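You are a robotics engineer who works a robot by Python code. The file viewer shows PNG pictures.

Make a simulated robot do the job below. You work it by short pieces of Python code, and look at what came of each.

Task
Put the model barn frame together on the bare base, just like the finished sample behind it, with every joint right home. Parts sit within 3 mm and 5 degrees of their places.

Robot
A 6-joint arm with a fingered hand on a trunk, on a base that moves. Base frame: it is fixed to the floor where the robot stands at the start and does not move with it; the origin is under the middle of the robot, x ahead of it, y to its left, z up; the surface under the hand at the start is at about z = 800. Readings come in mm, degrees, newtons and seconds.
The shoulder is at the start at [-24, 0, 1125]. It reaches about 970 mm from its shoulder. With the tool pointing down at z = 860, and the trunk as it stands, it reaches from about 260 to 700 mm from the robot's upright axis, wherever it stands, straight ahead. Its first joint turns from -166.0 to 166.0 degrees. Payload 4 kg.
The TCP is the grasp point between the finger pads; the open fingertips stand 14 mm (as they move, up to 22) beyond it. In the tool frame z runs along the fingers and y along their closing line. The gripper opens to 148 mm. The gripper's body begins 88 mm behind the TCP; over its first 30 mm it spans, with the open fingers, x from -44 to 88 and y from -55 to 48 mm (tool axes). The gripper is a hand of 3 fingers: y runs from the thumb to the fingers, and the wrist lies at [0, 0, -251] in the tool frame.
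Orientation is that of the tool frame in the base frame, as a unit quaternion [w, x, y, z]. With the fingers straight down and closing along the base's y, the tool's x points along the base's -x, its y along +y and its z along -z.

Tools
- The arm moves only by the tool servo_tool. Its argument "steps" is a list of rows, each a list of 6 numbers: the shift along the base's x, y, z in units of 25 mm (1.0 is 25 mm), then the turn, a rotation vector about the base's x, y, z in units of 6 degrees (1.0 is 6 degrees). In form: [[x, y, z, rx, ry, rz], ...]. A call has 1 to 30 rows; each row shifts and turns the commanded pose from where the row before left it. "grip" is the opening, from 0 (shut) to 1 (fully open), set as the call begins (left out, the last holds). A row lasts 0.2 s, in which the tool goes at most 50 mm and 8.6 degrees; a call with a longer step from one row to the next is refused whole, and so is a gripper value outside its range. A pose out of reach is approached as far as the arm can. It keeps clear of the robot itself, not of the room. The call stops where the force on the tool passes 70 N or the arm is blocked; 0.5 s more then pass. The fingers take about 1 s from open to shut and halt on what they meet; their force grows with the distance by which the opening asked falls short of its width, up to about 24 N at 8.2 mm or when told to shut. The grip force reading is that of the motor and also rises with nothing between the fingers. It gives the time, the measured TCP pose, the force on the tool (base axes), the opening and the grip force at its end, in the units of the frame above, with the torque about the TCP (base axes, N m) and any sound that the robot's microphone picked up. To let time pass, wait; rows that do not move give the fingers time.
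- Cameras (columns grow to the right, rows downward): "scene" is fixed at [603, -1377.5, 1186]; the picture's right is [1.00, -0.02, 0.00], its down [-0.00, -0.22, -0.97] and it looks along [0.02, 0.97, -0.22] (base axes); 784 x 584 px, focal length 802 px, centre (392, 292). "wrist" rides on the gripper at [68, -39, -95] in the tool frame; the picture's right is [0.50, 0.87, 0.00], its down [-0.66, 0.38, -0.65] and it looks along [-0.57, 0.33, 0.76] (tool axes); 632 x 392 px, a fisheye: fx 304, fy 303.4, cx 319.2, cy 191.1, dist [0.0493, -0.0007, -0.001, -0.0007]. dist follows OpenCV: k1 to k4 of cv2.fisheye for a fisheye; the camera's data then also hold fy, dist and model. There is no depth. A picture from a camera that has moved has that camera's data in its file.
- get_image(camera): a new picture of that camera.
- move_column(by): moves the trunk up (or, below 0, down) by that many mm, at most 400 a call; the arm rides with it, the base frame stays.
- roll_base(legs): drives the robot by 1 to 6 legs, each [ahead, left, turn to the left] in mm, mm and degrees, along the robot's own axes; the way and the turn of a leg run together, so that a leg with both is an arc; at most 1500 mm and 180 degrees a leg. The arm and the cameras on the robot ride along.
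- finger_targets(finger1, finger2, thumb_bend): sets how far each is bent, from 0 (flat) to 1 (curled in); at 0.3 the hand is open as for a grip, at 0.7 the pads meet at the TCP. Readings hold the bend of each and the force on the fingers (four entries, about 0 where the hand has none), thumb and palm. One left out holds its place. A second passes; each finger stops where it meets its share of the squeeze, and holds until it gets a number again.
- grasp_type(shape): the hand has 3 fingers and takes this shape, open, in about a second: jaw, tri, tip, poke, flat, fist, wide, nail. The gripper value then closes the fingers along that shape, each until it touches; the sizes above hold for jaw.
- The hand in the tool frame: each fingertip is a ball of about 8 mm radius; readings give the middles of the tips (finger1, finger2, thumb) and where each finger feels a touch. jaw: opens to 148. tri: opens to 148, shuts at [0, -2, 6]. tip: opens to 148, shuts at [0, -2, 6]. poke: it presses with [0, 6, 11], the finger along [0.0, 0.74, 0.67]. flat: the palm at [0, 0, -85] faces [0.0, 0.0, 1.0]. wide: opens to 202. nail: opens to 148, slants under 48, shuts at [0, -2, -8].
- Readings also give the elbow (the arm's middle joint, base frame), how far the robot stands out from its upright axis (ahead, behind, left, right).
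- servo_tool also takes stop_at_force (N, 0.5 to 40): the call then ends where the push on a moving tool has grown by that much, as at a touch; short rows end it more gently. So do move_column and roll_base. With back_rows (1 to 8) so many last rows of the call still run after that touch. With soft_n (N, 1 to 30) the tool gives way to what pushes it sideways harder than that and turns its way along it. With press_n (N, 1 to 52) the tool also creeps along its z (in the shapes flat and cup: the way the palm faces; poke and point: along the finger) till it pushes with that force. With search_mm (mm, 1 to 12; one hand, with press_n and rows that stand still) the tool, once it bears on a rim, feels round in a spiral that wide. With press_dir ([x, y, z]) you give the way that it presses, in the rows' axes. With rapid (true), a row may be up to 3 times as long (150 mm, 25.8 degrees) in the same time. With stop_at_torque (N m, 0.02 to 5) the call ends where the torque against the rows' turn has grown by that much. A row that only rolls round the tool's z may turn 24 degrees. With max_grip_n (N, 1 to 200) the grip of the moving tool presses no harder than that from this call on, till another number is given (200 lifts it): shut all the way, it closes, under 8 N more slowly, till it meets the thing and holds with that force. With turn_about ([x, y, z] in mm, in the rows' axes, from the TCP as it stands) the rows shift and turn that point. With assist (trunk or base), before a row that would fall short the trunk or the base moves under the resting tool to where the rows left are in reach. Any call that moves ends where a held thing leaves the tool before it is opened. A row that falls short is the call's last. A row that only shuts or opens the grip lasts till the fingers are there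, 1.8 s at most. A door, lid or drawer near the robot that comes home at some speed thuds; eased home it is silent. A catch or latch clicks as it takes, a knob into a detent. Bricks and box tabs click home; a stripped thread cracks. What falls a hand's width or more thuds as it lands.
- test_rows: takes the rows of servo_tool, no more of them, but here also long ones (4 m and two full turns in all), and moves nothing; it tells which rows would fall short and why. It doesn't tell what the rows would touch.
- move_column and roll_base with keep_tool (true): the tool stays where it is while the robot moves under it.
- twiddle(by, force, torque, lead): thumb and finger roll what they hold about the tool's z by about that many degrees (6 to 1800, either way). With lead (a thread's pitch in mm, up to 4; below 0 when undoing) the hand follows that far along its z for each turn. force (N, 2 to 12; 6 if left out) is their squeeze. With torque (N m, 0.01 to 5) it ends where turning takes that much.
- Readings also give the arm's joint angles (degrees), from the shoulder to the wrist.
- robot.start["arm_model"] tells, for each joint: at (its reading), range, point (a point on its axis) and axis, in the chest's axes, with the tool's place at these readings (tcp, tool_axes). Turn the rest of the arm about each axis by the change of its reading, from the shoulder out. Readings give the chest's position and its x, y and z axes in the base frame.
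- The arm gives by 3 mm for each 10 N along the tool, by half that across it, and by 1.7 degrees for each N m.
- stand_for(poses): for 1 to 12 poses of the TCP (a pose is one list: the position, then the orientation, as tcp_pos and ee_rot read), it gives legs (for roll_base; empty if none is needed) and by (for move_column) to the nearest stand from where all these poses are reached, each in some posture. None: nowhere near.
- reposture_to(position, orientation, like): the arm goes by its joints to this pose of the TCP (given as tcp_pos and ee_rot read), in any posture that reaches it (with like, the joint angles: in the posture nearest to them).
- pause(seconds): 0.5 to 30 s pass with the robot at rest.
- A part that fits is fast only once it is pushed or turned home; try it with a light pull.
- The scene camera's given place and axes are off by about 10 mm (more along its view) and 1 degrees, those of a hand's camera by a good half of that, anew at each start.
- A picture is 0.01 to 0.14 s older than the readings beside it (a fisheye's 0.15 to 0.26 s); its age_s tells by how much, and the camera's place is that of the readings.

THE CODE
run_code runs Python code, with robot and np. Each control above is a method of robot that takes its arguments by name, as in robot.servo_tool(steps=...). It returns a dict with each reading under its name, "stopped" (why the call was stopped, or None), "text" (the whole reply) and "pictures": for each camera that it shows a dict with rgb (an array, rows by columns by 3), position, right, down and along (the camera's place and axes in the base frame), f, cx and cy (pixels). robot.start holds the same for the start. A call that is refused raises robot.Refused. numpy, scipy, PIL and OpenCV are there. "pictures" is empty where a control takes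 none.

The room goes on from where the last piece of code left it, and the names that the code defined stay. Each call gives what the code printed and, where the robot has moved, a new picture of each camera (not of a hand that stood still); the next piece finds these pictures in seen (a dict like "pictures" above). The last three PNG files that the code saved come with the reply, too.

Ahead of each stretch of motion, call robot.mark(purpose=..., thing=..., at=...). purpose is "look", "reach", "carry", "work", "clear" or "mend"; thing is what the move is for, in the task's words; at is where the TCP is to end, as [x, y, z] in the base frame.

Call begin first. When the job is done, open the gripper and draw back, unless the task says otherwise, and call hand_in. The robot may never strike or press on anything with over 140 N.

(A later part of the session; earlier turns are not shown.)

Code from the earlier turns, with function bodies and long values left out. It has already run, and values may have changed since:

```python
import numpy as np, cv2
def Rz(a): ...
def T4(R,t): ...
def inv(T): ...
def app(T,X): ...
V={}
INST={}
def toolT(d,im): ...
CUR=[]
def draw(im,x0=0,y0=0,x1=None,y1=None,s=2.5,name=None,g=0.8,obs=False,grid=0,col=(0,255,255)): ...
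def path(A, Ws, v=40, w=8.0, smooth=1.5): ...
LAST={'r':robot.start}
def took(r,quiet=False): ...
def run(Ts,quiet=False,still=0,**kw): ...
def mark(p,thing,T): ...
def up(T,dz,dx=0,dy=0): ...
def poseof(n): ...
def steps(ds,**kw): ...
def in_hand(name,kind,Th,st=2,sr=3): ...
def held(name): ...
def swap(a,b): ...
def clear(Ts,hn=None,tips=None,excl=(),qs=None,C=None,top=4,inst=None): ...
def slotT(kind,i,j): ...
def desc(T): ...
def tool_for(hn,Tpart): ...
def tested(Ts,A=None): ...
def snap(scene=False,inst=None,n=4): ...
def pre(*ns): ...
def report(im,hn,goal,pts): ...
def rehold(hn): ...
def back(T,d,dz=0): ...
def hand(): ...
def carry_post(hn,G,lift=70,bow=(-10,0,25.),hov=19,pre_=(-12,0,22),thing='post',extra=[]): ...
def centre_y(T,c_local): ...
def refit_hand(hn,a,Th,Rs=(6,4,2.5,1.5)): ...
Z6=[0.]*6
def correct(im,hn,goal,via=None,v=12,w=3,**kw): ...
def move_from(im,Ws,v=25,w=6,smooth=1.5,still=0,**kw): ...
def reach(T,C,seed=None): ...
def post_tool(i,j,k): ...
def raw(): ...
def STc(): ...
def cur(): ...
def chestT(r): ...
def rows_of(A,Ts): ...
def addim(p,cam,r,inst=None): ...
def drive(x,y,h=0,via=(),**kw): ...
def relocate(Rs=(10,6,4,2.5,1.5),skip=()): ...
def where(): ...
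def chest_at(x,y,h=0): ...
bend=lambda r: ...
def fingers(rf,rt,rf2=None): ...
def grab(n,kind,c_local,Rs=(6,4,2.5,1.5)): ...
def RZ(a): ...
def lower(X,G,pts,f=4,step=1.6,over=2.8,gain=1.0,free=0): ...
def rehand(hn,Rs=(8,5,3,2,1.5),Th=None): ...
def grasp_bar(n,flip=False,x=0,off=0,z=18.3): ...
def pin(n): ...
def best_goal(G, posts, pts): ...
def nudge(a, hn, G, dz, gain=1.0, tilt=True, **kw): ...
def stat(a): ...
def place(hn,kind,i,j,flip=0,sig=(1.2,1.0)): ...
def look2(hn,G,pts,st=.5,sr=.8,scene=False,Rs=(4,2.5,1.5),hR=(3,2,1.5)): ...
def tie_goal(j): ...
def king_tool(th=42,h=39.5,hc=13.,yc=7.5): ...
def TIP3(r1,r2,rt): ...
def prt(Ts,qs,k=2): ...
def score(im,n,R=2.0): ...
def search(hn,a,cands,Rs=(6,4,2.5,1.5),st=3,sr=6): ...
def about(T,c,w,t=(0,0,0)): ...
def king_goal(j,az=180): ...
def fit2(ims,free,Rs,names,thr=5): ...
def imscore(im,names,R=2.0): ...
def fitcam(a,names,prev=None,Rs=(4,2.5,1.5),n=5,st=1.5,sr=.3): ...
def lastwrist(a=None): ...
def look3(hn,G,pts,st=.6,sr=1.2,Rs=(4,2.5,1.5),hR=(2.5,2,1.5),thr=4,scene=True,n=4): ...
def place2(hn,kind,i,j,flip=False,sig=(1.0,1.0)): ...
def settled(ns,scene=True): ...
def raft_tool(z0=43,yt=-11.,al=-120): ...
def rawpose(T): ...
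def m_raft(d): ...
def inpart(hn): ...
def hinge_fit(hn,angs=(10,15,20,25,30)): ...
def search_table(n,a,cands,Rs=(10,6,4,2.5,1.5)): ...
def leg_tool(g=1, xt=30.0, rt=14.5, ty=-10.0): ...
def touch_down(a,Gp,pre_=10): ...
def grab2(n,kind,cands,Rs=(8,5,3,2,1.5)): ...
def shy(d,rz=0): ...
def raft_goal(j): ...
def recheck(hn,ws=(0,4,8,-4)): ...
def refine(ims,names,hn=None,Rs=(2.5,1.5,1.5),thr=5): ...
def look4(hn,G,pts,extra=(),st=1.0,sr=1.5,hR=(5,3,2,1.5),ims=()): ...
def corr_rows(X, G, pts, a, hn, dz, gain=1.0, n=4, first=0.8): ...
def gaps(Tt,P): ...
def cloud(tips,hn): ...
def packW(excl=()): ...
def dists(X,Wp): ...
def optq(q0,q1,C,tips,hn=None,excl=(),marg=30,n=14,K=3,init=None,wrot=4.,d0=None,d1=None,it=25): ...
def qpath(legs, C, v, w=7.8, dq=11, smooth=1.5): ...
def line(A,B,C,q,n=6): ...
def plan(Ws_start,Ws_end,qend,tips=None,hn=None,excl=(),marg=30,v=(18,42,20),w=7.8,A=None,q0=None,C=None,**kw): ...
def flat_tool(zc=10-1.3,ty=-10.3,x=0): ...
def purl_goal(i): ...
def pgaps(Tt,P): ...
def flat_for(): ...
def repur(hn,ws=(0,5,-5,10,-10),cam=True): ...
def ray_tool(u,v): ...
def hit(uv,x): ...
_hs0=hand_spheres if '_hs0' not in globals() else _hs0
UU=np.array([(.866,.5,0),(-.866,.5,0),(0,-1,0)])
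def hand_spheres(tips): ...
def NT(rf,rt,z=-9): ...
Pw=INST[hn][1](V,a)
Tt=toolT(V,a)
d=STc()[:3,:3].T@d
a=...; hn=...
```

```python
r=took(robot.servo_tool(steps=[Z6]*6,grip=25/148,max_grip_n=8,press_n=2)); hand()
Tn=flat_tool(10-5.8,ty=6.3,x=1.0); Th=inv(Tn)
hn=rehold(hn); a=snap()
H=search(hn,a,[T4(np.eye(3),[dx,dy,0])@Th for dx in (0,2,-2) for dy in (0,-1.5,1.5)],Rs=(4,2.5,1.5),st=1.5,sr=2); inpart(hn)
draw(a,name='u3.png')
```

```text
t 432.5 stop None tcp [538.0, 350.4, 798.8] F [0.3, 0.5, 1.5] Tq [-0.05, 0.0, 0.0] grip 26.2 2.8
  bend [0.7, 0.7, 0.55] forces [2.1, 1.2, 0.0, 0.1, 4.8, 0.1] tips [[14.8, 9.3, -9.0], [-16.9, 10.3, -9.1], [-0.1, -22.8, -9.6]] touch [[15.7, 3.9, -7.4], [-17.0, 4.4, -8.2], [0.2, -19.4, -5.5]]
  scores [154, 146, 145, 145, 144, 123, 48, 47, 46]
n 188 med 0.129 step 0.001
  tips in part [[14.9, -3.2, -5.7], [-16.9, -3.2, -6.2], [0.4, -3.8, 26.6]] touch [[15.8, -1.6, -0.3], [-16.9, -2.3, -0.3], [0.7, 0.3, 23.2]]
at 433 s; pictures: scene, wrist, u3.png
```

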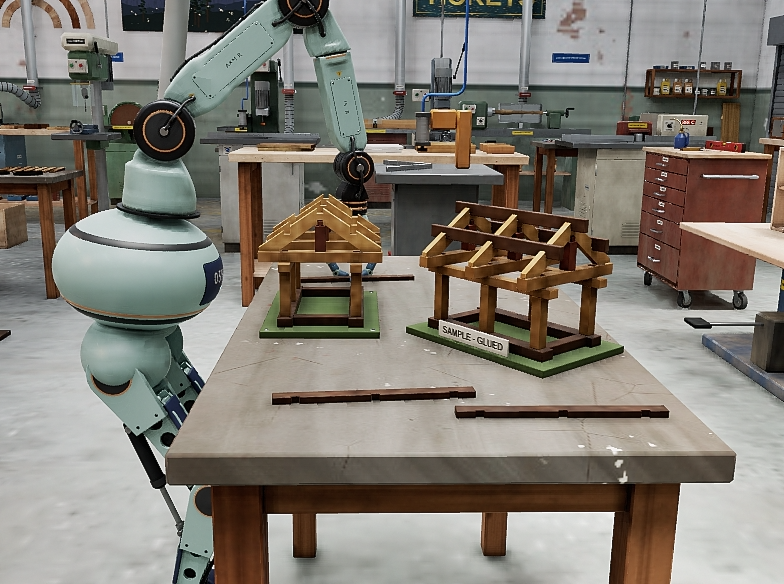

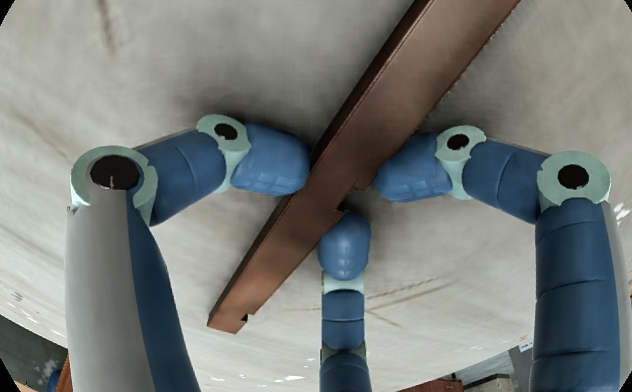

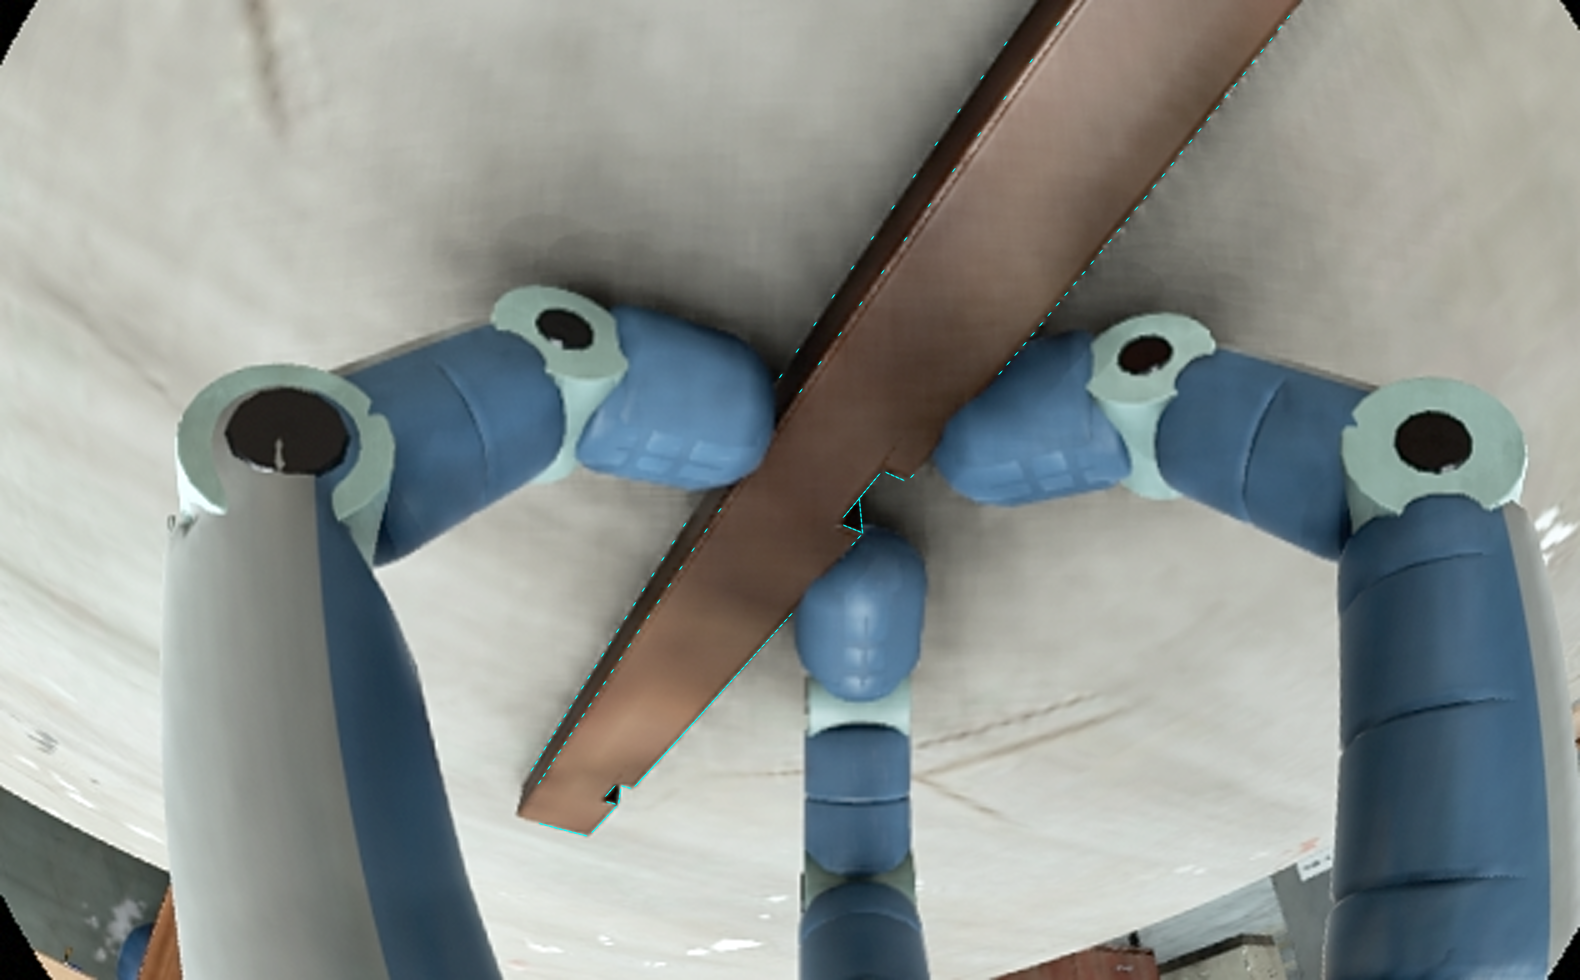

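```python
r=took(robot.servo_tool(steps=[Z6]*6,grip=23.6/148,max_grip_n=9,press_n=2)); hand()
Hprev=held(hn).copy(); hn=rehold(hn); a=snap()
H=search(hn,a,[T4(np.eye(3),[dx,dy,0])@Hprev for dx in (0,2,-2) for dy in (0,-1.5,1.5)],Rs=(4,2.5,1.5),st=1.5,sr=2); inpart(hn)
draw(a,name='u3.png')
```

```text
t 434.2 stop None tcp [538.1, 350.3, 798.8] F [-0.1, -0.8, 1.8] Tq [-0.06, 0.04, 0.01] grip 24.3 2.3
  bend [0.71, 0.7, 0.55] forces [3.7, 2.2, 0.0, 0.0, 6.8, 0.1] tips [[14.4, 8.5, -9.0], [-14.9, 10.3, -9.7], [-0.1, -22.8, -9.6]] touch [[14.5, 4.4, -6.1], [-15.4, 4.7, -7.7], [-0.1, -18.4, -6.2]]
  scores [156, 154, 152, 152, 151, 150, 147, 144, 140]
n 188 med 0.133 step 0.026
  tips in part [[15.1, -2.8, -5.3], [-14.3, -3.4, -6.7], [1.0, -3.5, 26.2]] touch [[15.2, 0.1, -1.2], [-14.7, -1.5, -1.1], [0.9, -0.1, 21.8]]
at 434 s; pictures: scene, wrist, u3.png
```

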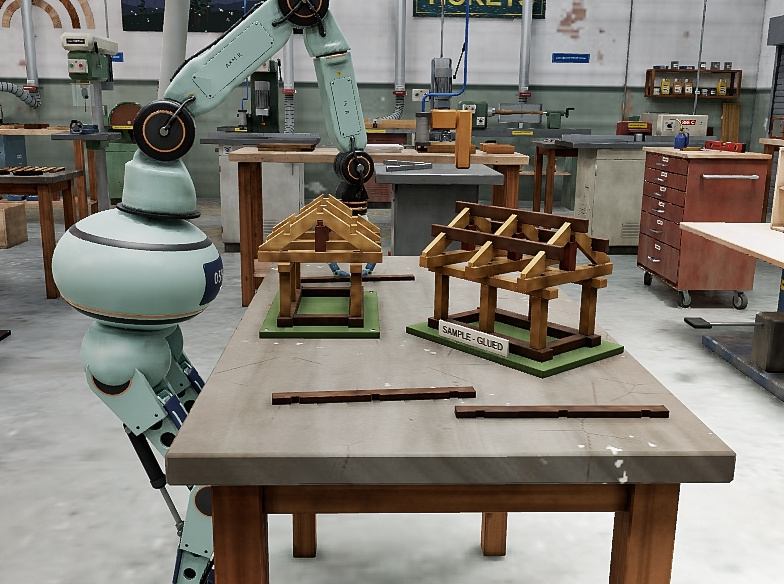

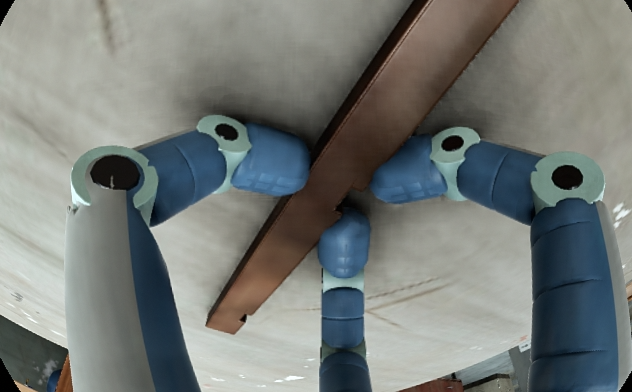

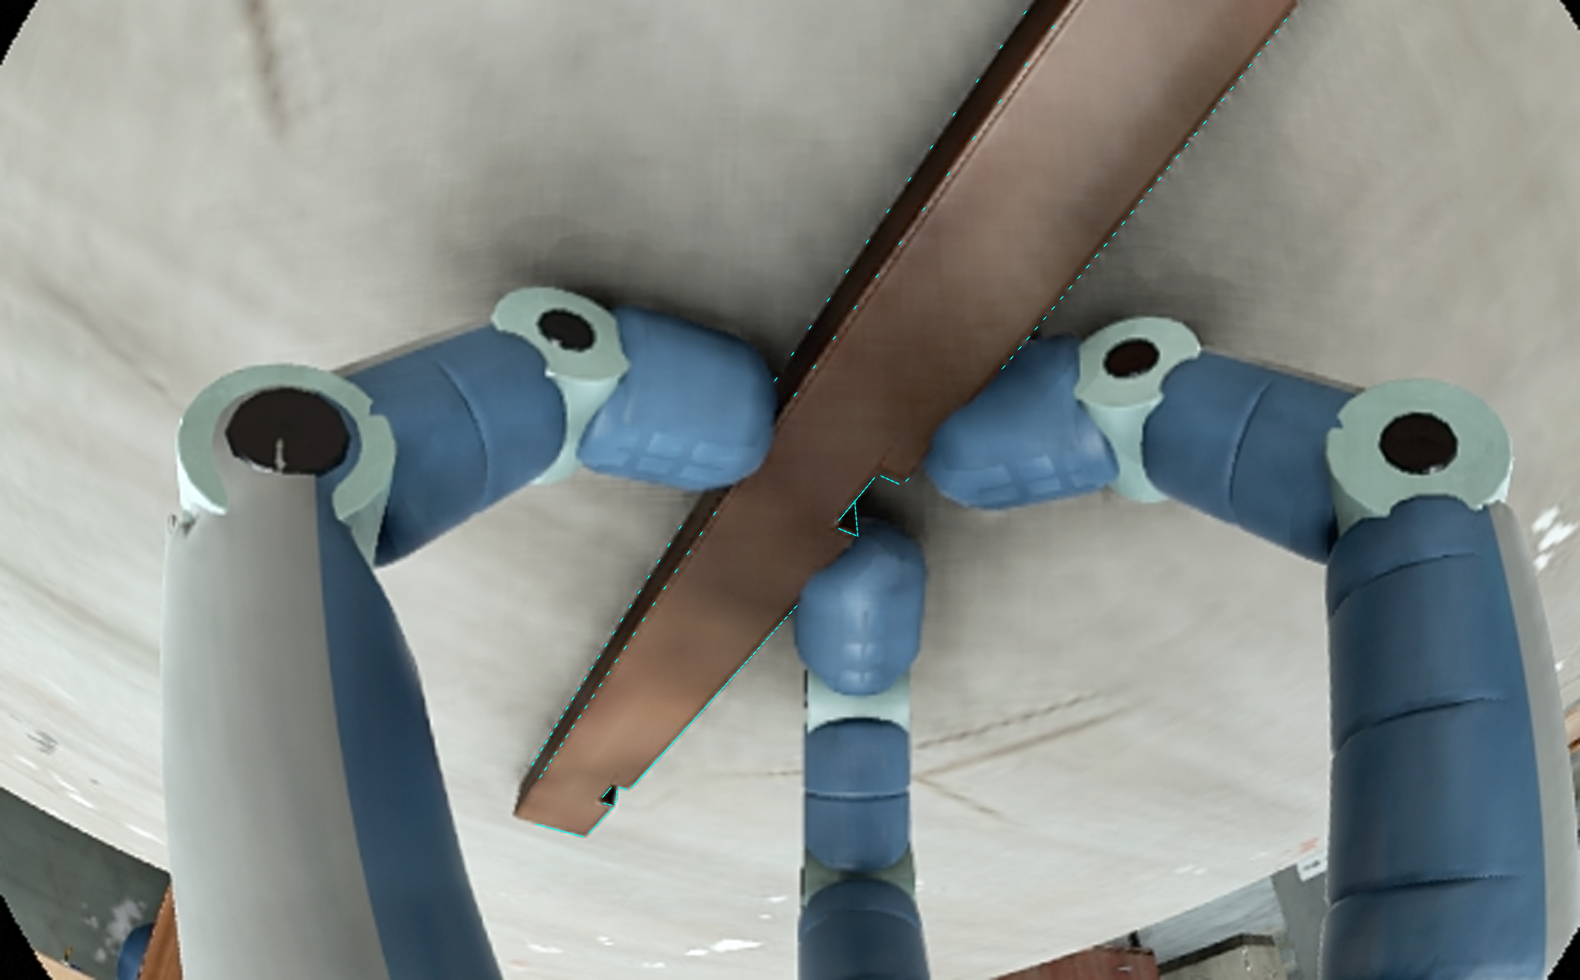

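```python
G=purl_goal(-1)
mark('carry','purlin',tool_for(hn,G))
r=steps([[0,0,3],[0,0,6],[0,0,8],[0,0,8],[0,0,8],[0,0,8],[0,0,0],[0,0,0]]); hand()
if r['stopped'] is None:
    hn,a=repur(hn,cam=False)
    draw(a,name='u3.png')
```

```text
t 436.3 stop None tcp [536.4, 352.0, 839.5] F [-0.1, -0.6, -0.7] Tq [0.02, -0.01, -0.01] grip 24.8 3.4
  bend [0.71, 0.7, 0.55] forces [2.7, 2.1, 0.1, 0.1, 4.6, 0.1] tips [[15.2, 8.6, -8.6], [-15.8, 9.6, -8.6], [0.2, -23.2, -7.5]] touch [[14.0, 2.6, -6.9], [-15.8, 3.3, -7.2], [0.8, -16.4, -7.7]]
  scores [175, 175, 175, 174, 174, 173, 172, 171, 170, 169]
n 202 med 0.105 step 0.022
  tips in part [[15.2, -2.6, -5.6], [-15.8, -2.8, -6.1], [0.7, -2.4, 26.5]] touch [[14.1, -1.0, 0.5], [-15.7, -1.5, 0.3], [1.2, -2.4, 19.7]]
  moved [0.68 0.44 0.04] rot [-1.2 -0.2 -0.4]
at 436 s; pictures: scene, wrist, u3.png
```

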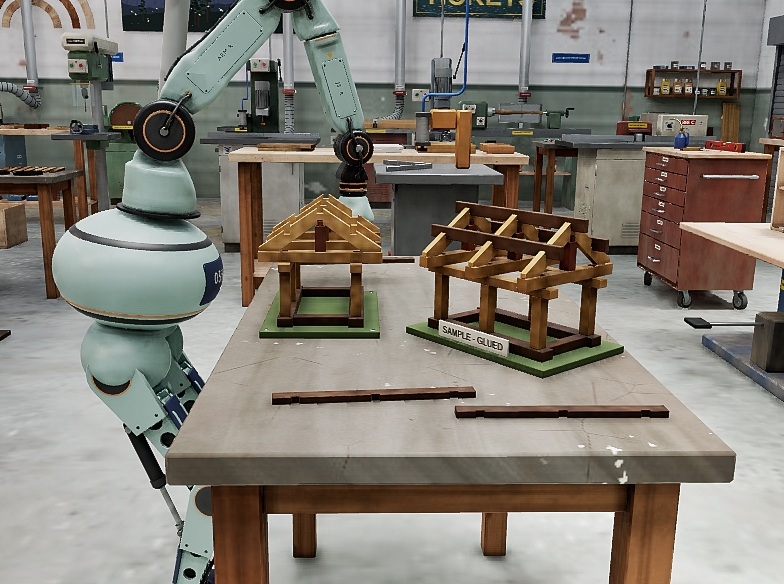

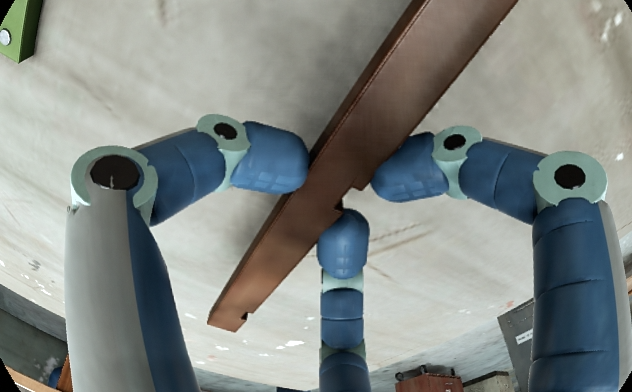

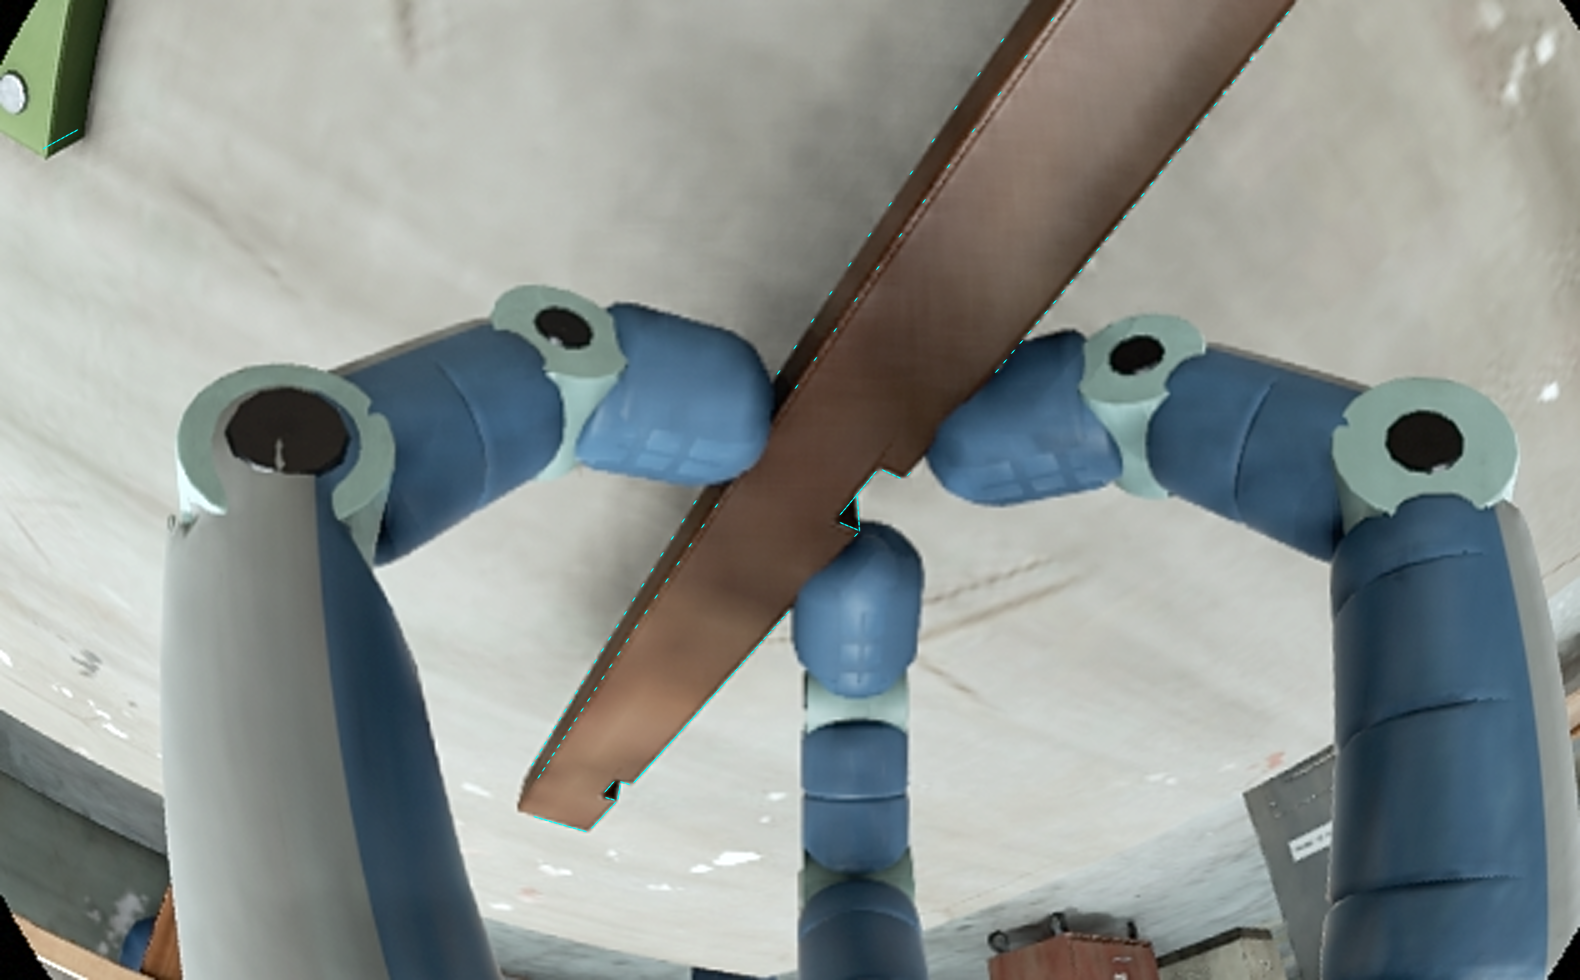

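```python
SX,SY=178.,-235.
Tg=tool_for(hn,G); C=chestT(LAST['r']); x0,y0,h0=where(); print(desc(Tg),x0,y0,h0)
Cs=T4(np.eye(3),[SX-x0,SY-y0,0])@C
Pre=up(Tg,58,-4,30)
for nm,T in (('goal',Tg),('hover',up(Tg,24)),('pre',Pre),('back',up(Tg,6,-40))): print(nm,reach(T,Cs))
PreL=up(Pre,0,x0-SX,y0-SY); qe=[q for q in reach(PreL,C) if q[5]>0][0]; print(desc(PreL),qe)
A=cur()
Ts,qs,c=plan(up(A,1),[up(PreL,-.5),PreL],qe,hn=hn,excl=[hn],marg=45,v=(14,36,14),w=6.8); ok=tested(Ts); prt(Ts,qs)
print('walk'); clear([up(PreL,0,(SX-x0)*s,(SY-y0)*s) for s in np.linspace(0,1,60)],hn,excl=[hn],top=4)
```

```text
[445.75  45.43 967.9 ] rot [-68.54  67.16 -67.67] 189.5703513796361 266.0870430769082 0.2910421922476337
goal [[-76, 54, 0, 140, -103, 102, 14], [-77, 54, 0, 140, 77, -102, -166]]
hover [[-77, 49, 0, 142, -103, 102, 12], [-77, 49, 0, 142, 77, -102, -168]]
pre [[-80, 43, 0, 140, -102, 99, 3]]
back [[-85, 54, 0, 141, -94, 101, 16], [-85, 54, 0, 141, 86, -100, -164]]
[ 453.32  576.52 1025.9 ] rot [-68.54  67.16 -67.67] [-80, 43, 0, 140, -102, 99, 3]
  cost 14391 ends 37.3 184.0
  rows 20 min [ -80.   20.    0.  128. -102.   18.  -78.] max [-14.  43.   0. 140.  -9.  99.   3.] end [ -80.   43.    0.  140. -102.   99.    3.]
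  clear: table-f12 69.7 @0, table-held 69.9 @0, Bplate10-th0 144.3 @0, base-held 145.7 @0, Bplate-10-cam 153.1 @0, Bplate-10-held 156.3 @0
  test: every row is in reach
[[ 537  357  843    0   -1 -100  -14   27    0  128   -9   18  -78]
 [ 531  387  871    7  -12  -99  -23   23    0  129  -29   23  -58]
 [ 526  417  899   19  -24  -95  -34   21    0  129  -47   31  -40]
 [ 517  443  922   35  -32  -88  -44   20    0  131  -61   40  -27]
 [ 507  468  942   52  -36  -77  -54   22    0  132  -70   49  -17]
 [ 497  492  959   68  -36  -64  -63   24    0  134  -78   59  -10]
 [ 487  514  976   82  -31  -49  -69   28    0  135  -84   68   -4]
 [ 479  534  992   92  -22  -33  -74   32    0  137  -90   78    0]
 [ 469  553 1009   98  -11  -16  -77   37    0  138  -96   88    2]
 [ 456  573 1023  100    1    0  -80   42    0  140 -101   98    3]]
walk
  clear: Braft01-f11 15.0 @46, Braft00-f11 18.0 @58, Braft01-held 29.6 @34, Braft00-held 32.6 @46
at 436 s; pictures: scene, wrist
```

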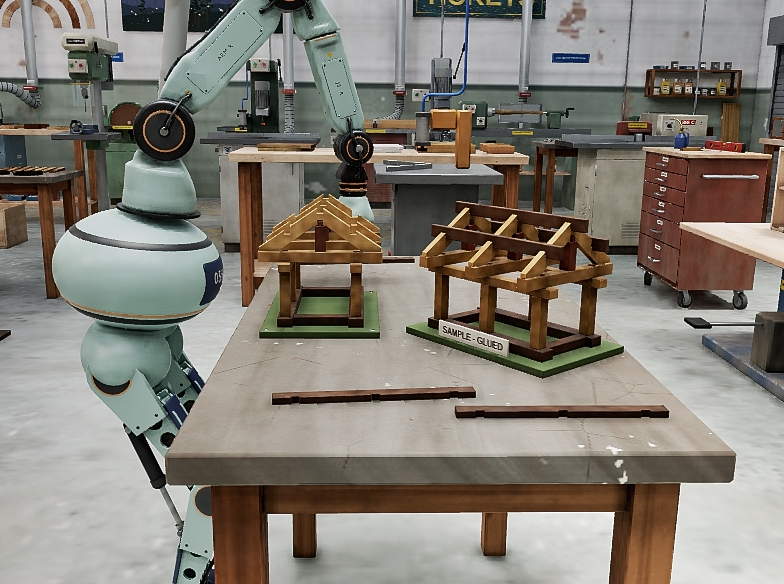

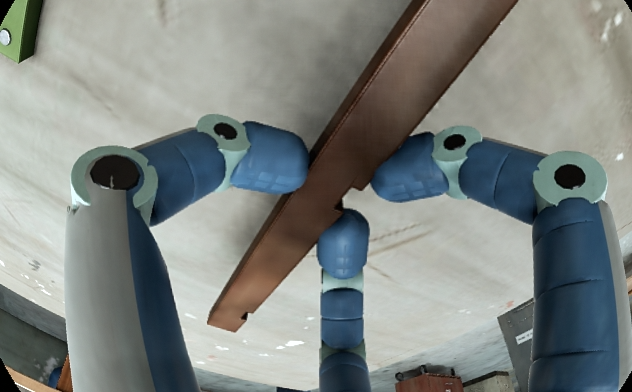

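```python
Pre=up(Tg,70,-14,30); PreL=up(Pre,0,x0-SX,y0-SY); qe=[q for q in reach(PreL,C) if q[5]>0][0]; print(qe)
Ts,qs,c=plan(up(A,1),[up(PreL,-.5),PreL],qe,hn=hn,excl=[hn],marg=45,v=(14,34,14),w=6.5); ok=tested(Ts)
cw=clear([up(PreL,0,(SX-x0)*s,(SY-y0)*s) for s in np.linspace(0,1,60)],hn,excl=[hn],top=3)
if ok and cw>25:
    r=run(Ts,still=2); hand(); print(r['joint angles'],r['stands out'])
    hn,a=repur(hn,cam=False)
    draw(a,name='u3.png')
```

```text
[-82, 41, 0, 141, -100, 99, 2]
  cost 14587 ends 37.3 196.0
  rows 21 min [ -82.   19.    0.  128. -100.   18.  -78.] max [-14.  41.   0. 141.  -9.  99.   2.] end [ -82.   41.    0.  141. -100.   99.    2.]
  clear: table-f12 71.0 @0, table-held 71.2 @0, Bplate10-th0 143.8 @0, base-held 146.1 @0, Bplate-10-cam 152.8 @0, Bking01-cam 156.0 @0
  test: every row is in reach
  clear: Braft01-f11 30.5 @46, Braft00-f11 33.5 @58, Braft01-held 45.3 @34
t 441.1 stop None tcp [440.6, 575.4, 1040.4] F [0.3, -0.8, -0.4] Tq [-0.01, -0.03, 0.02] grip 24.8 3.9
  bend [0.71, 0.7, 0.55] forces [2.7, 2.6, 0.1, 0.1, 4.6, 0.1] tips [[15.2, 8.6, -8.6], [-15.8, 9.6, -8.6], [0.2, -23.2, -7.5]] touch [[14.4, 2.9, -7.3], [-15.0, 3.1, -7.0], [-0.3, -17.0, -8.1]]
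[-81.9, 40.5, 0.0, 140.8, -99.6, 99.3, 1.9] [260.0, 278.0, 373.0, 260.0]
  scores [147, 147, 147, 146, 144, 143, 139, 138, 133, 130]
n 189 med 0.126 step 0.019
  tips in part [[15.1, -3.2, -5.2], [-15.9, -2.9, -5.7], [0.6, -1.7, 26.8]] touch [[14.4, -1.8, 0.5], [-15.0, -1.3, 0.7], [-0.0, -2.3, 20.6]]
  moved [ 0.08  0.18 -0.22] rot [1.85 0.01 0.86]
at 441 s; pictures: scene, wrist, u3.png
```

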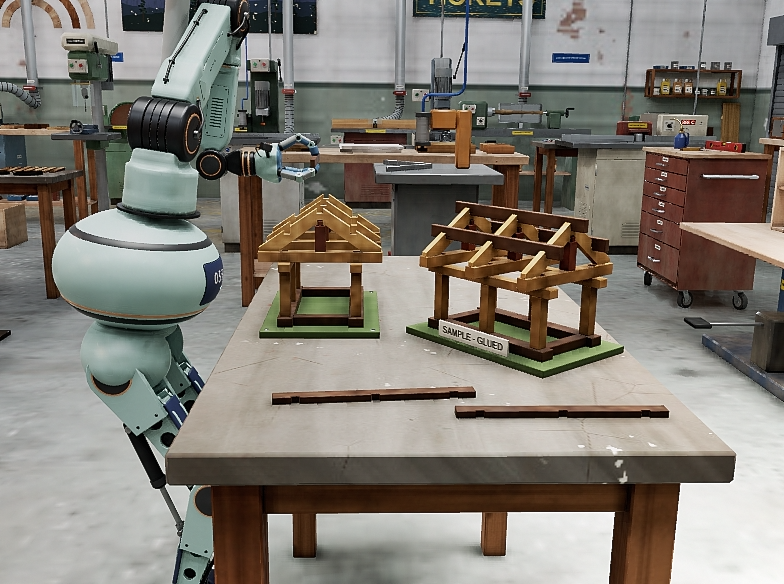

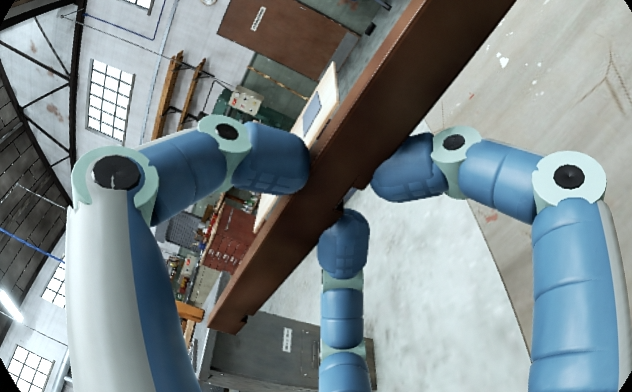

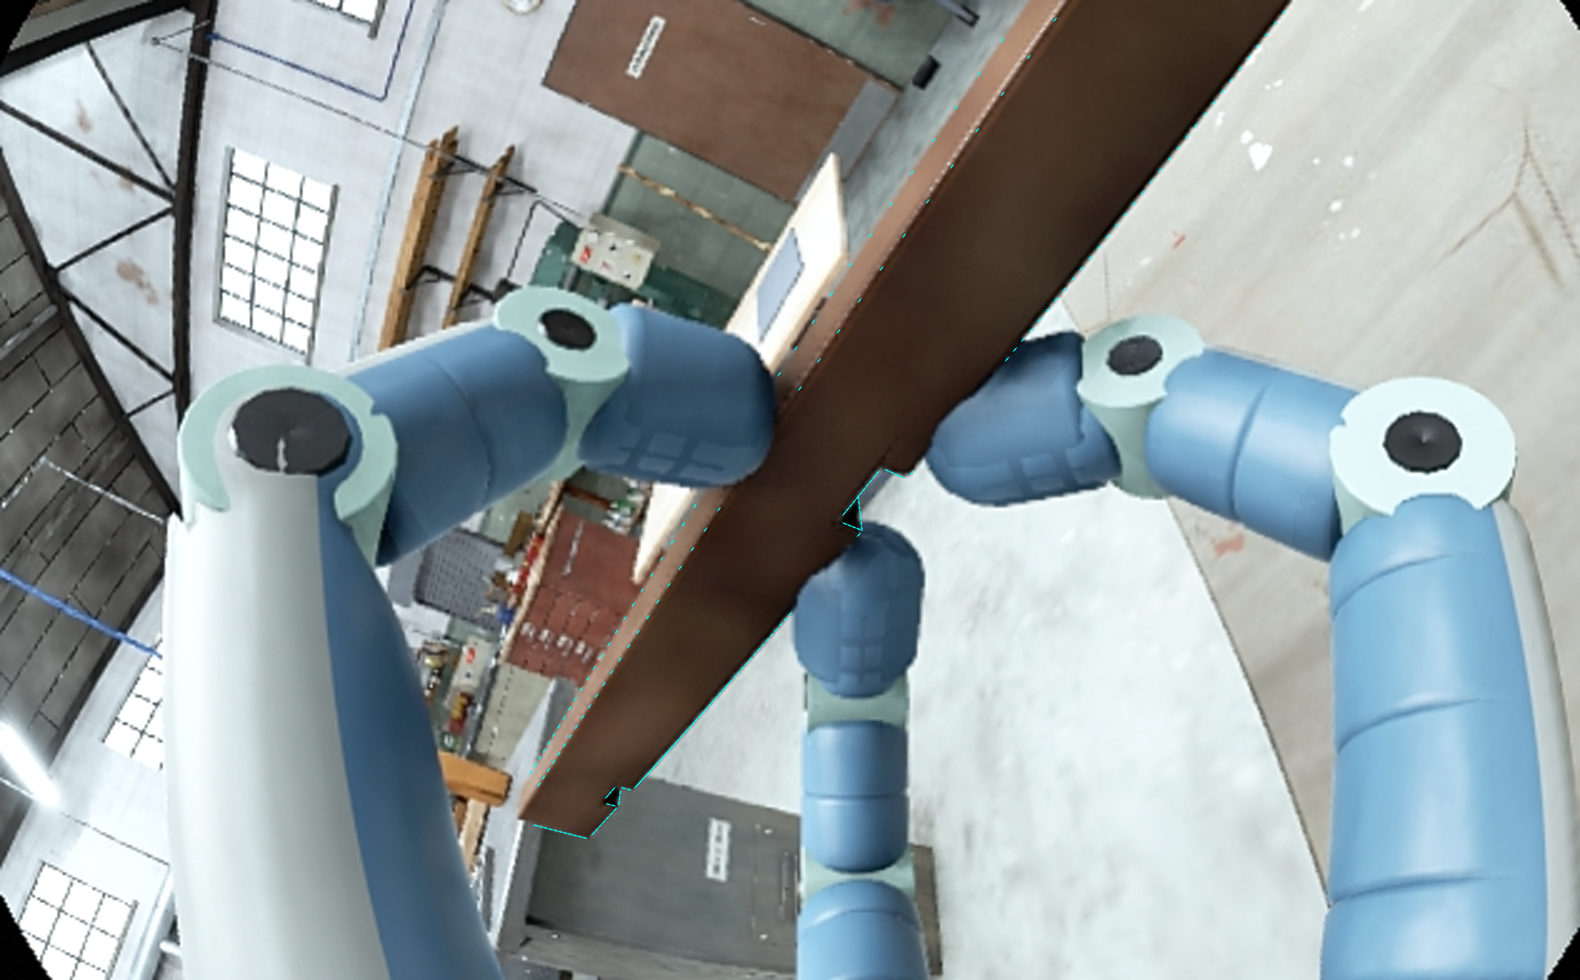

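```python
r=drive(SX,SY); hand()
r=steps([[0,0,0]]*2,quiet=True)
a=relocate(Rs=(14,10,6,4,2.5,1.5)); print(where(),desc(toolT(V,a)))
draw(a,name='u3.png')
```

```text
t 446.5 stop None tcp [429.3, 78.4, 1040.2] F [0.3, -0.4, -1.1] Tq [-0.03, 0.02, -0.01] grip 24.4 2.9
  legs [[-14.2, -501.2, 0.0]] at [172.8, -231.6, 0.1] dt 5.4 chest [120.5, -230.2, 1130.1]
  bend [0.71, 0.7, 0.55] forces [2.3, 1.9, 0.0, 0.0, 3.9, 0.0] tips [[15.2, 8.6, -8.6], [-15.8, 9.6, -8.6], [0.2, -23.2, -7.5]] touch [[14.3, 3.2, -6.8], [-16.6, 3.1, -7.0], [0.1, -17.3, -8.6]]
n 1351 med 0.285 step 0.003
n 1351 med 0.191 step 0.062
st6.x=0.88(1.25)  st6.y=-0.24(1.11)  st6.z=-0.51(0.57)  st6.a=-0.02(0.19)  im253.0=-0.02(0.70)  im253.1=-0.86(0.57)  im253.2=0.02(0.70)  im253.3=-0.21(0.02)  im253.4=0.01(0.19)  im253.5=0.06(0.02)
(np.float64(176.38627621989883), np.float64(-230.9392560075914), np.float64(0.19066650842673977)) [ 430.57   78.15 1040.7 ] rot [-68.61  67.43 -67.79]
at 447 s; pictures: scene, wrist, u3.png
```

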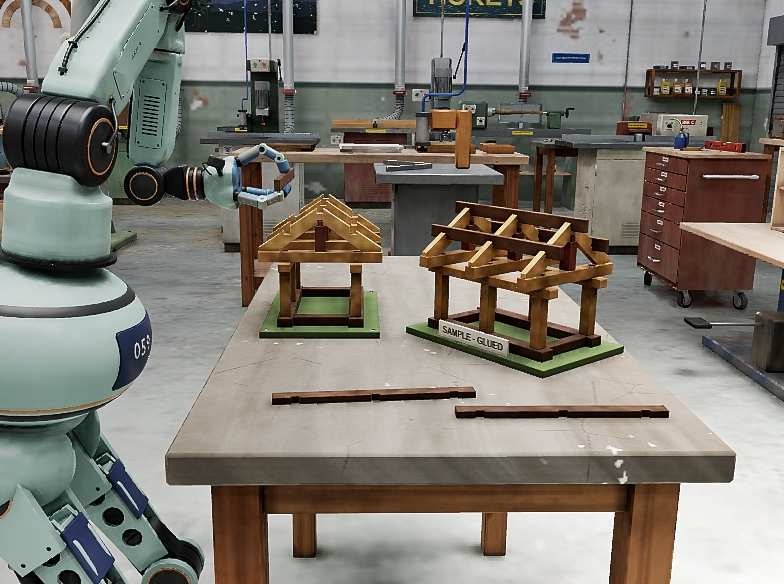

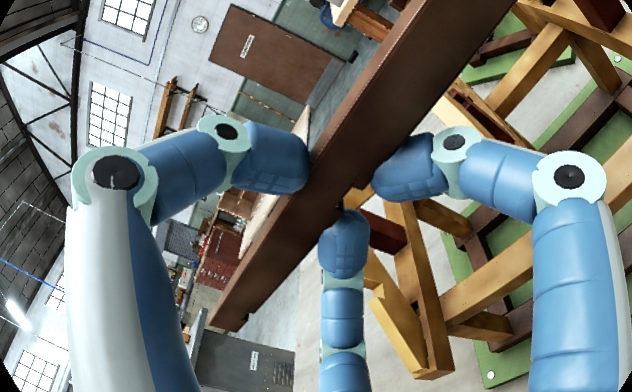

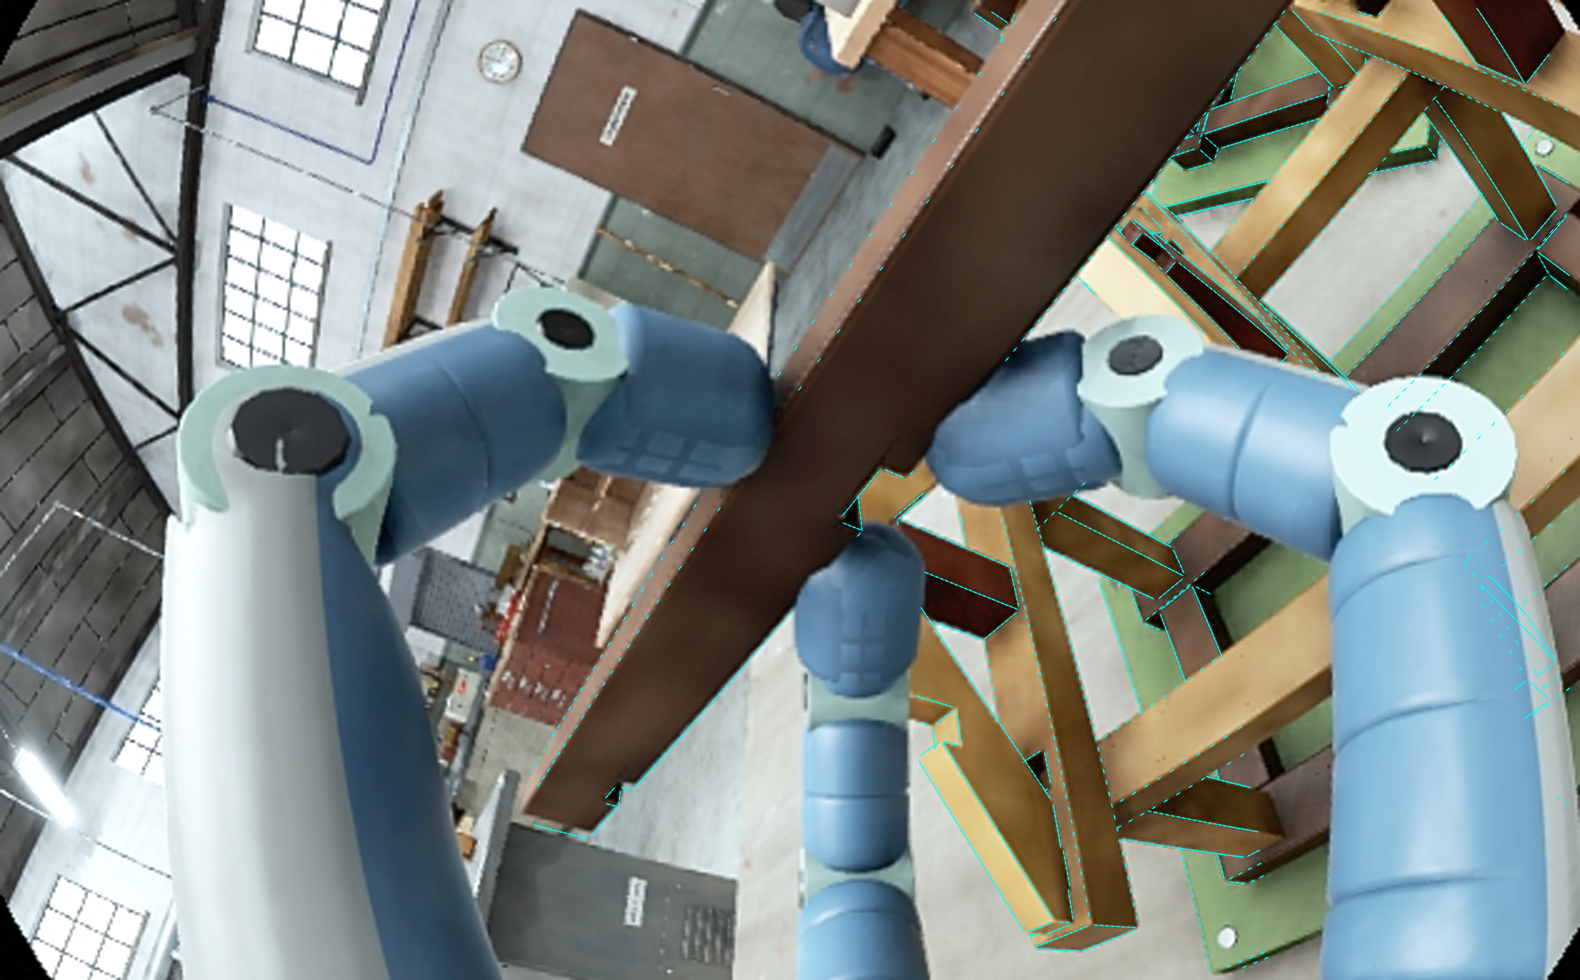

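```python
RAFT=['Braft0-1','Braft00','Braft01']
def notch_pts(i):
    out=[]
    for n in RAFT:
        P=poseof(n); s=np.sign(P[0,0]); out.append(app(P,[s*i*V['r_px'],0,(V['r_nz'] if i==0 else V['r_pz'])]))
    return np.array(out)
def purl_goal2(i,flip=True,verbose=True):
    G0=slotT('purlin',i,0)@RZ(180 if flip else 0); E=app(inv(G0),notch_pts(i)); s=np.round(E[:,0]/105)*105
    k,b=np.polyfit(s,E[:,1],1); dx=(E[:,0]-s).mean()
    if verbose: print('  notches',np.c_[E[:,0]-s,E[:,1],E[:,2]].round(2).tolist())
    return G0@T4(Rz(np.degrees(k)),[dx,b,E[:,2].mean()-V['u_nd']])
purP=np.array([[-105.,0,0],[105,0,0],[0,0,20]])
print({k:round(V[k],2) for k in V if k.startswith('r_')})
G=purl_goal2(-1); purl_goal2(0); purl_goal2(1)
Hprev=held(hn).copy(); hn=rehold(hn); a,b=snap(True); fitcam(a,[m for m in CUR if m!=hn],None,n=2)
H=search(hn,a,[about(Hprev,[0,-2,10],[w,0,0]) for w in (0,3,-3)],Rs=(4,2.5,1.5),st=1.5,sr=2); fit2([a,b],pre(hn),(2.5,1.5),[hn],5); print(desc(inv(Hprev)@held(hn)))
X=report(a,hn,G,purP)
draw(b,230,140,390,260,s=8,name='u3s.png')
Tt=toolT(V,a); B=up(G,30)@inv(held(hn)); Ts=path(Tt,[B],v=12,w=2,smooth=1.5); clear(Ts,hn,excl=[hn]); print(reach(B,chestT(LAST['r']))); tested(Ts,Tt)
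```

```text
{'r_t': np.float64(10.0), 'r_k': np.float64(0.68), 'r_top': np.float64(75.81), 'r_bot': np.float64(50.94), 'r_nw': np.float64(10.74), 'r_px': np.float64(54.89), 'r_fw': np.float64(9.11), 'r_end': np.float64(102.0), 'r_sw': np.float64(8.75), 'r_nz': np.float64(63.83), 'r_pz': np.float64(28.8), 'r_fl': np.float64(12.0), 'r_sz': np.float64(53.03), 'r_kb': np.float64(0.73), 'r_seat': np.float64(44.03)}
  notches [[0.03, -0.05, 3.99], [-0.74, 0.66, 4.0], [-0.06, 0.79, 4.0]]
  notches [[0.13, -0.06, 4.01], [-0.24, 0.66, 4.0], [0.37, 0.79, 4.0]]
  notches [[0.22, -0.05, 4.02], [0.26, 0.65, 4.0], [0.79, 0.78, 4.0]]
n 1331 med 0.177 step 0.0
  cam scores [914, 914] [ 0.01 -0.87  0.03 -0.21  0.01  0.07]
  scores [150, 133, 116]
n 185 med 0.12 step 0.004
n 218 med 0.125 step 0.008
[ 0.37 -0.34  0.28] rot [ 0.05 -0.41 -0.96]
  rel [-32.4  -14.92  72.87] rot [ 1.72 -0.43 -0.1 ]  pts [[-32.39, -14.73, 72.09], [-32.4, -15.12, 73.65], [-32.54, -15.52, 72.86]]
  clear: Braft00-f12 5.8 @6, Braft01-held 10.6 @6, Braft0-1-held 10.6 @6, Braft00-held 10.8 @6
[[-77, 47, 0, 143, -103, 100, 11], [-77, 47, 0, 143, 77, -100, -169]]
  test: every row is in reach
at 447 s; pictures: scene, wrist, u3s.png
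```

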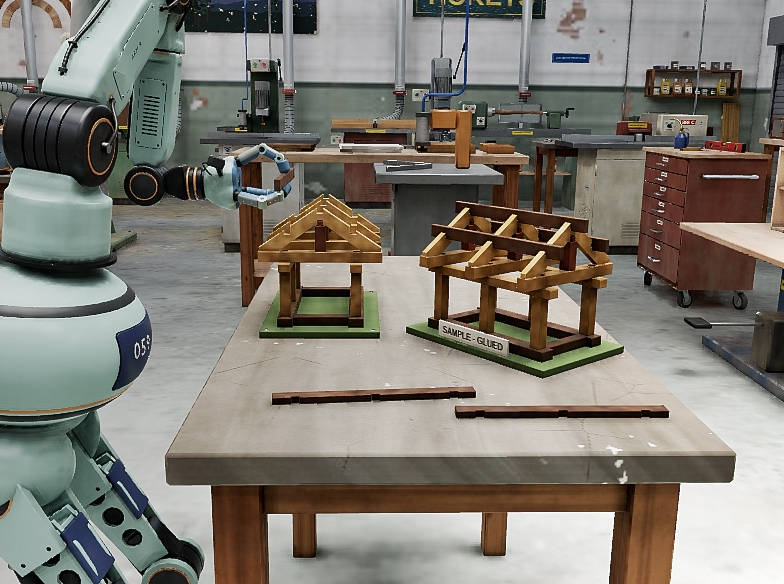

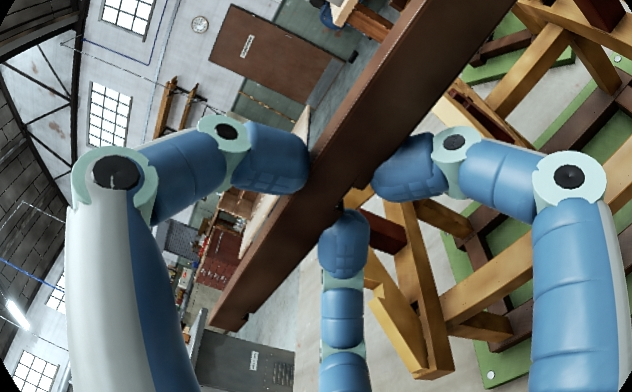

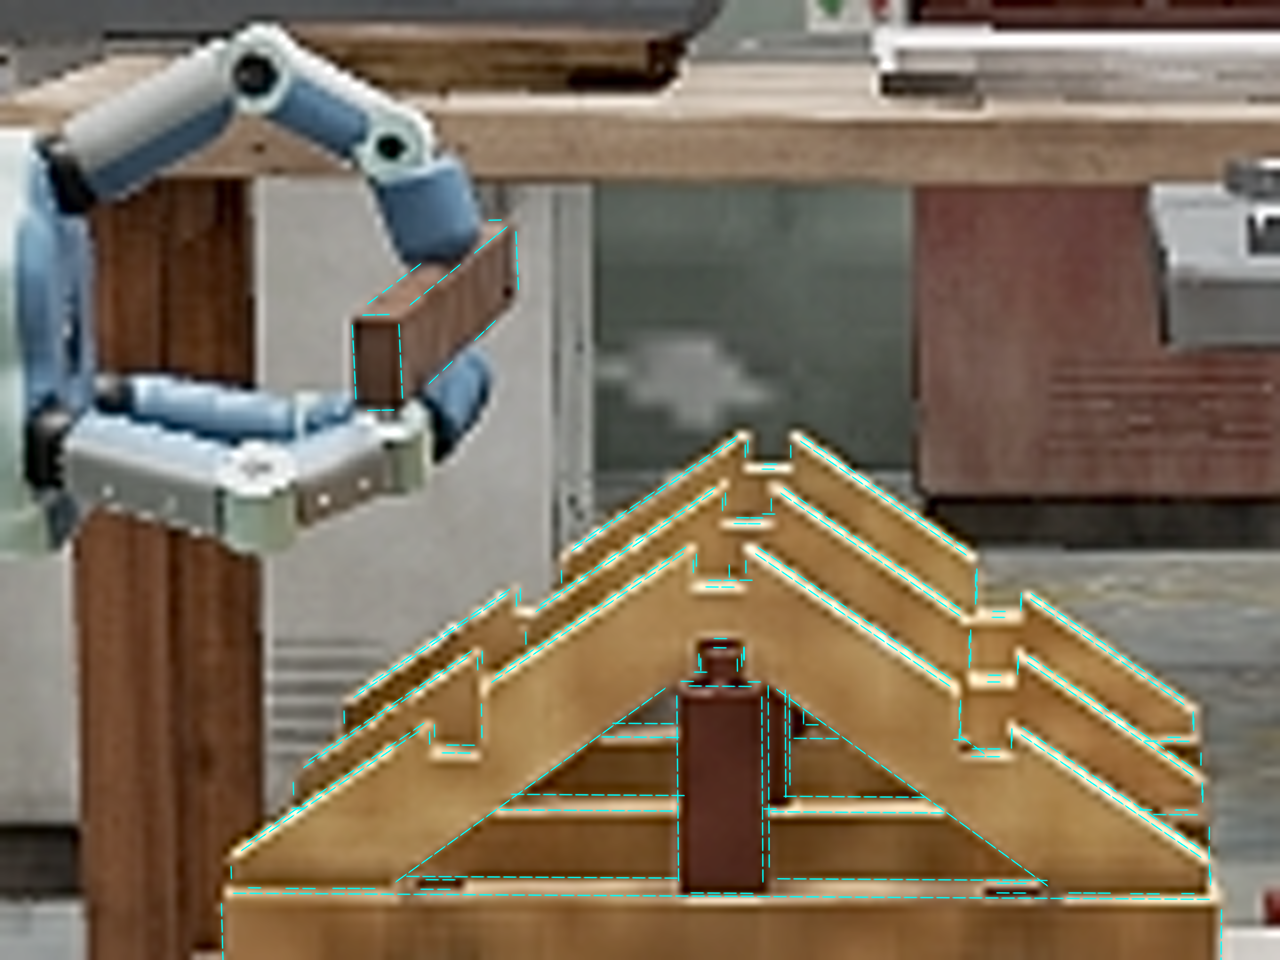

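```python
Ts=path(Tt,[up(B,10),B],v=[13,7],w=2,smooth=1.5); clear(Ts,hn,excl=[hn])
r=took(robot.servo_tool(steps=rows_of(Tt,Ts)+[Z6]*2)); hand()
def look5(hn,G,st=.7,sr=1.0,extra=()):
    H=held(hn); hn=rehold(hn); in_hand(hn,INST[hn][0],H,st=st,sr=sr); pv=lastwrist(); a,b=snap(True)
    fitcam(a,[m for m in CUR if m!=hn],pv,n=3); fit2([a,b],pre(hn),(3,2,1.5),[hn],5)
    X=report(a,hn,G,purP); print('  moved in hand',desc(inv(H)@held(hn)),'tips',app(inv(G)@toolT(V,a),LAST['r']['fingertips']).round(1).tolist()); return hn,a,b,X
hn,a,b,X=look5(hn,G)
draw(a,name='u3.png'); draw(b,250,170,350,250,s=12,name='u3s.png')
```

```text
clear: Braft00-f12 5.8 @6, Braft01-held 10.6 @6, Braft0-1-held 10.6 @6, Braft00-held 10.8 @6
t 448.9 stop None tcp [445.9, 46.2, 998.0] F [0.2, -0.3, 0.0] Tq [0.01, -0.02, -0.02] grip 25.0 4.3
  bend [0.71, 0.7, 0.55] forces [2.8, 2.6, 0.0, 0.0, 4.9, 0.1] tips [[13.5, 9.5, -8.8], [-15.8, 9.6, -8.6], [0.2, -23.2, -7.5]] touch [[14.0, 2.8, -6.9], [-15.9, 3.4, -5.7], [-0.1, -17.8, -7.1]]
n 1224 med 0.242 step 0.002
  cam scores [747, 747, 747] [ 0.44 -0.09 -0.87 -0.12  0.17 -0.08]
n 218 med 0.144 step 0.004
  rel [-0.23 -0.43 30.54] rot [-0.19  0.66  0.66]  pts [[-0.21, -1.63, 31.74], [-0.24, 0.77, 29.33], [0.0, -0.37, 30.53]]
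  moved in hand [-0.23 -0.01  0.06] rot [-0.12  0.7   0.75] tips [[13.0, -3.3, 24.0], [-16.3, -3.2, 24.6], [0.4, -1.7, 57.0]]
at 449 s; pictures: scene, wrist, u3.png, u3s.png
```

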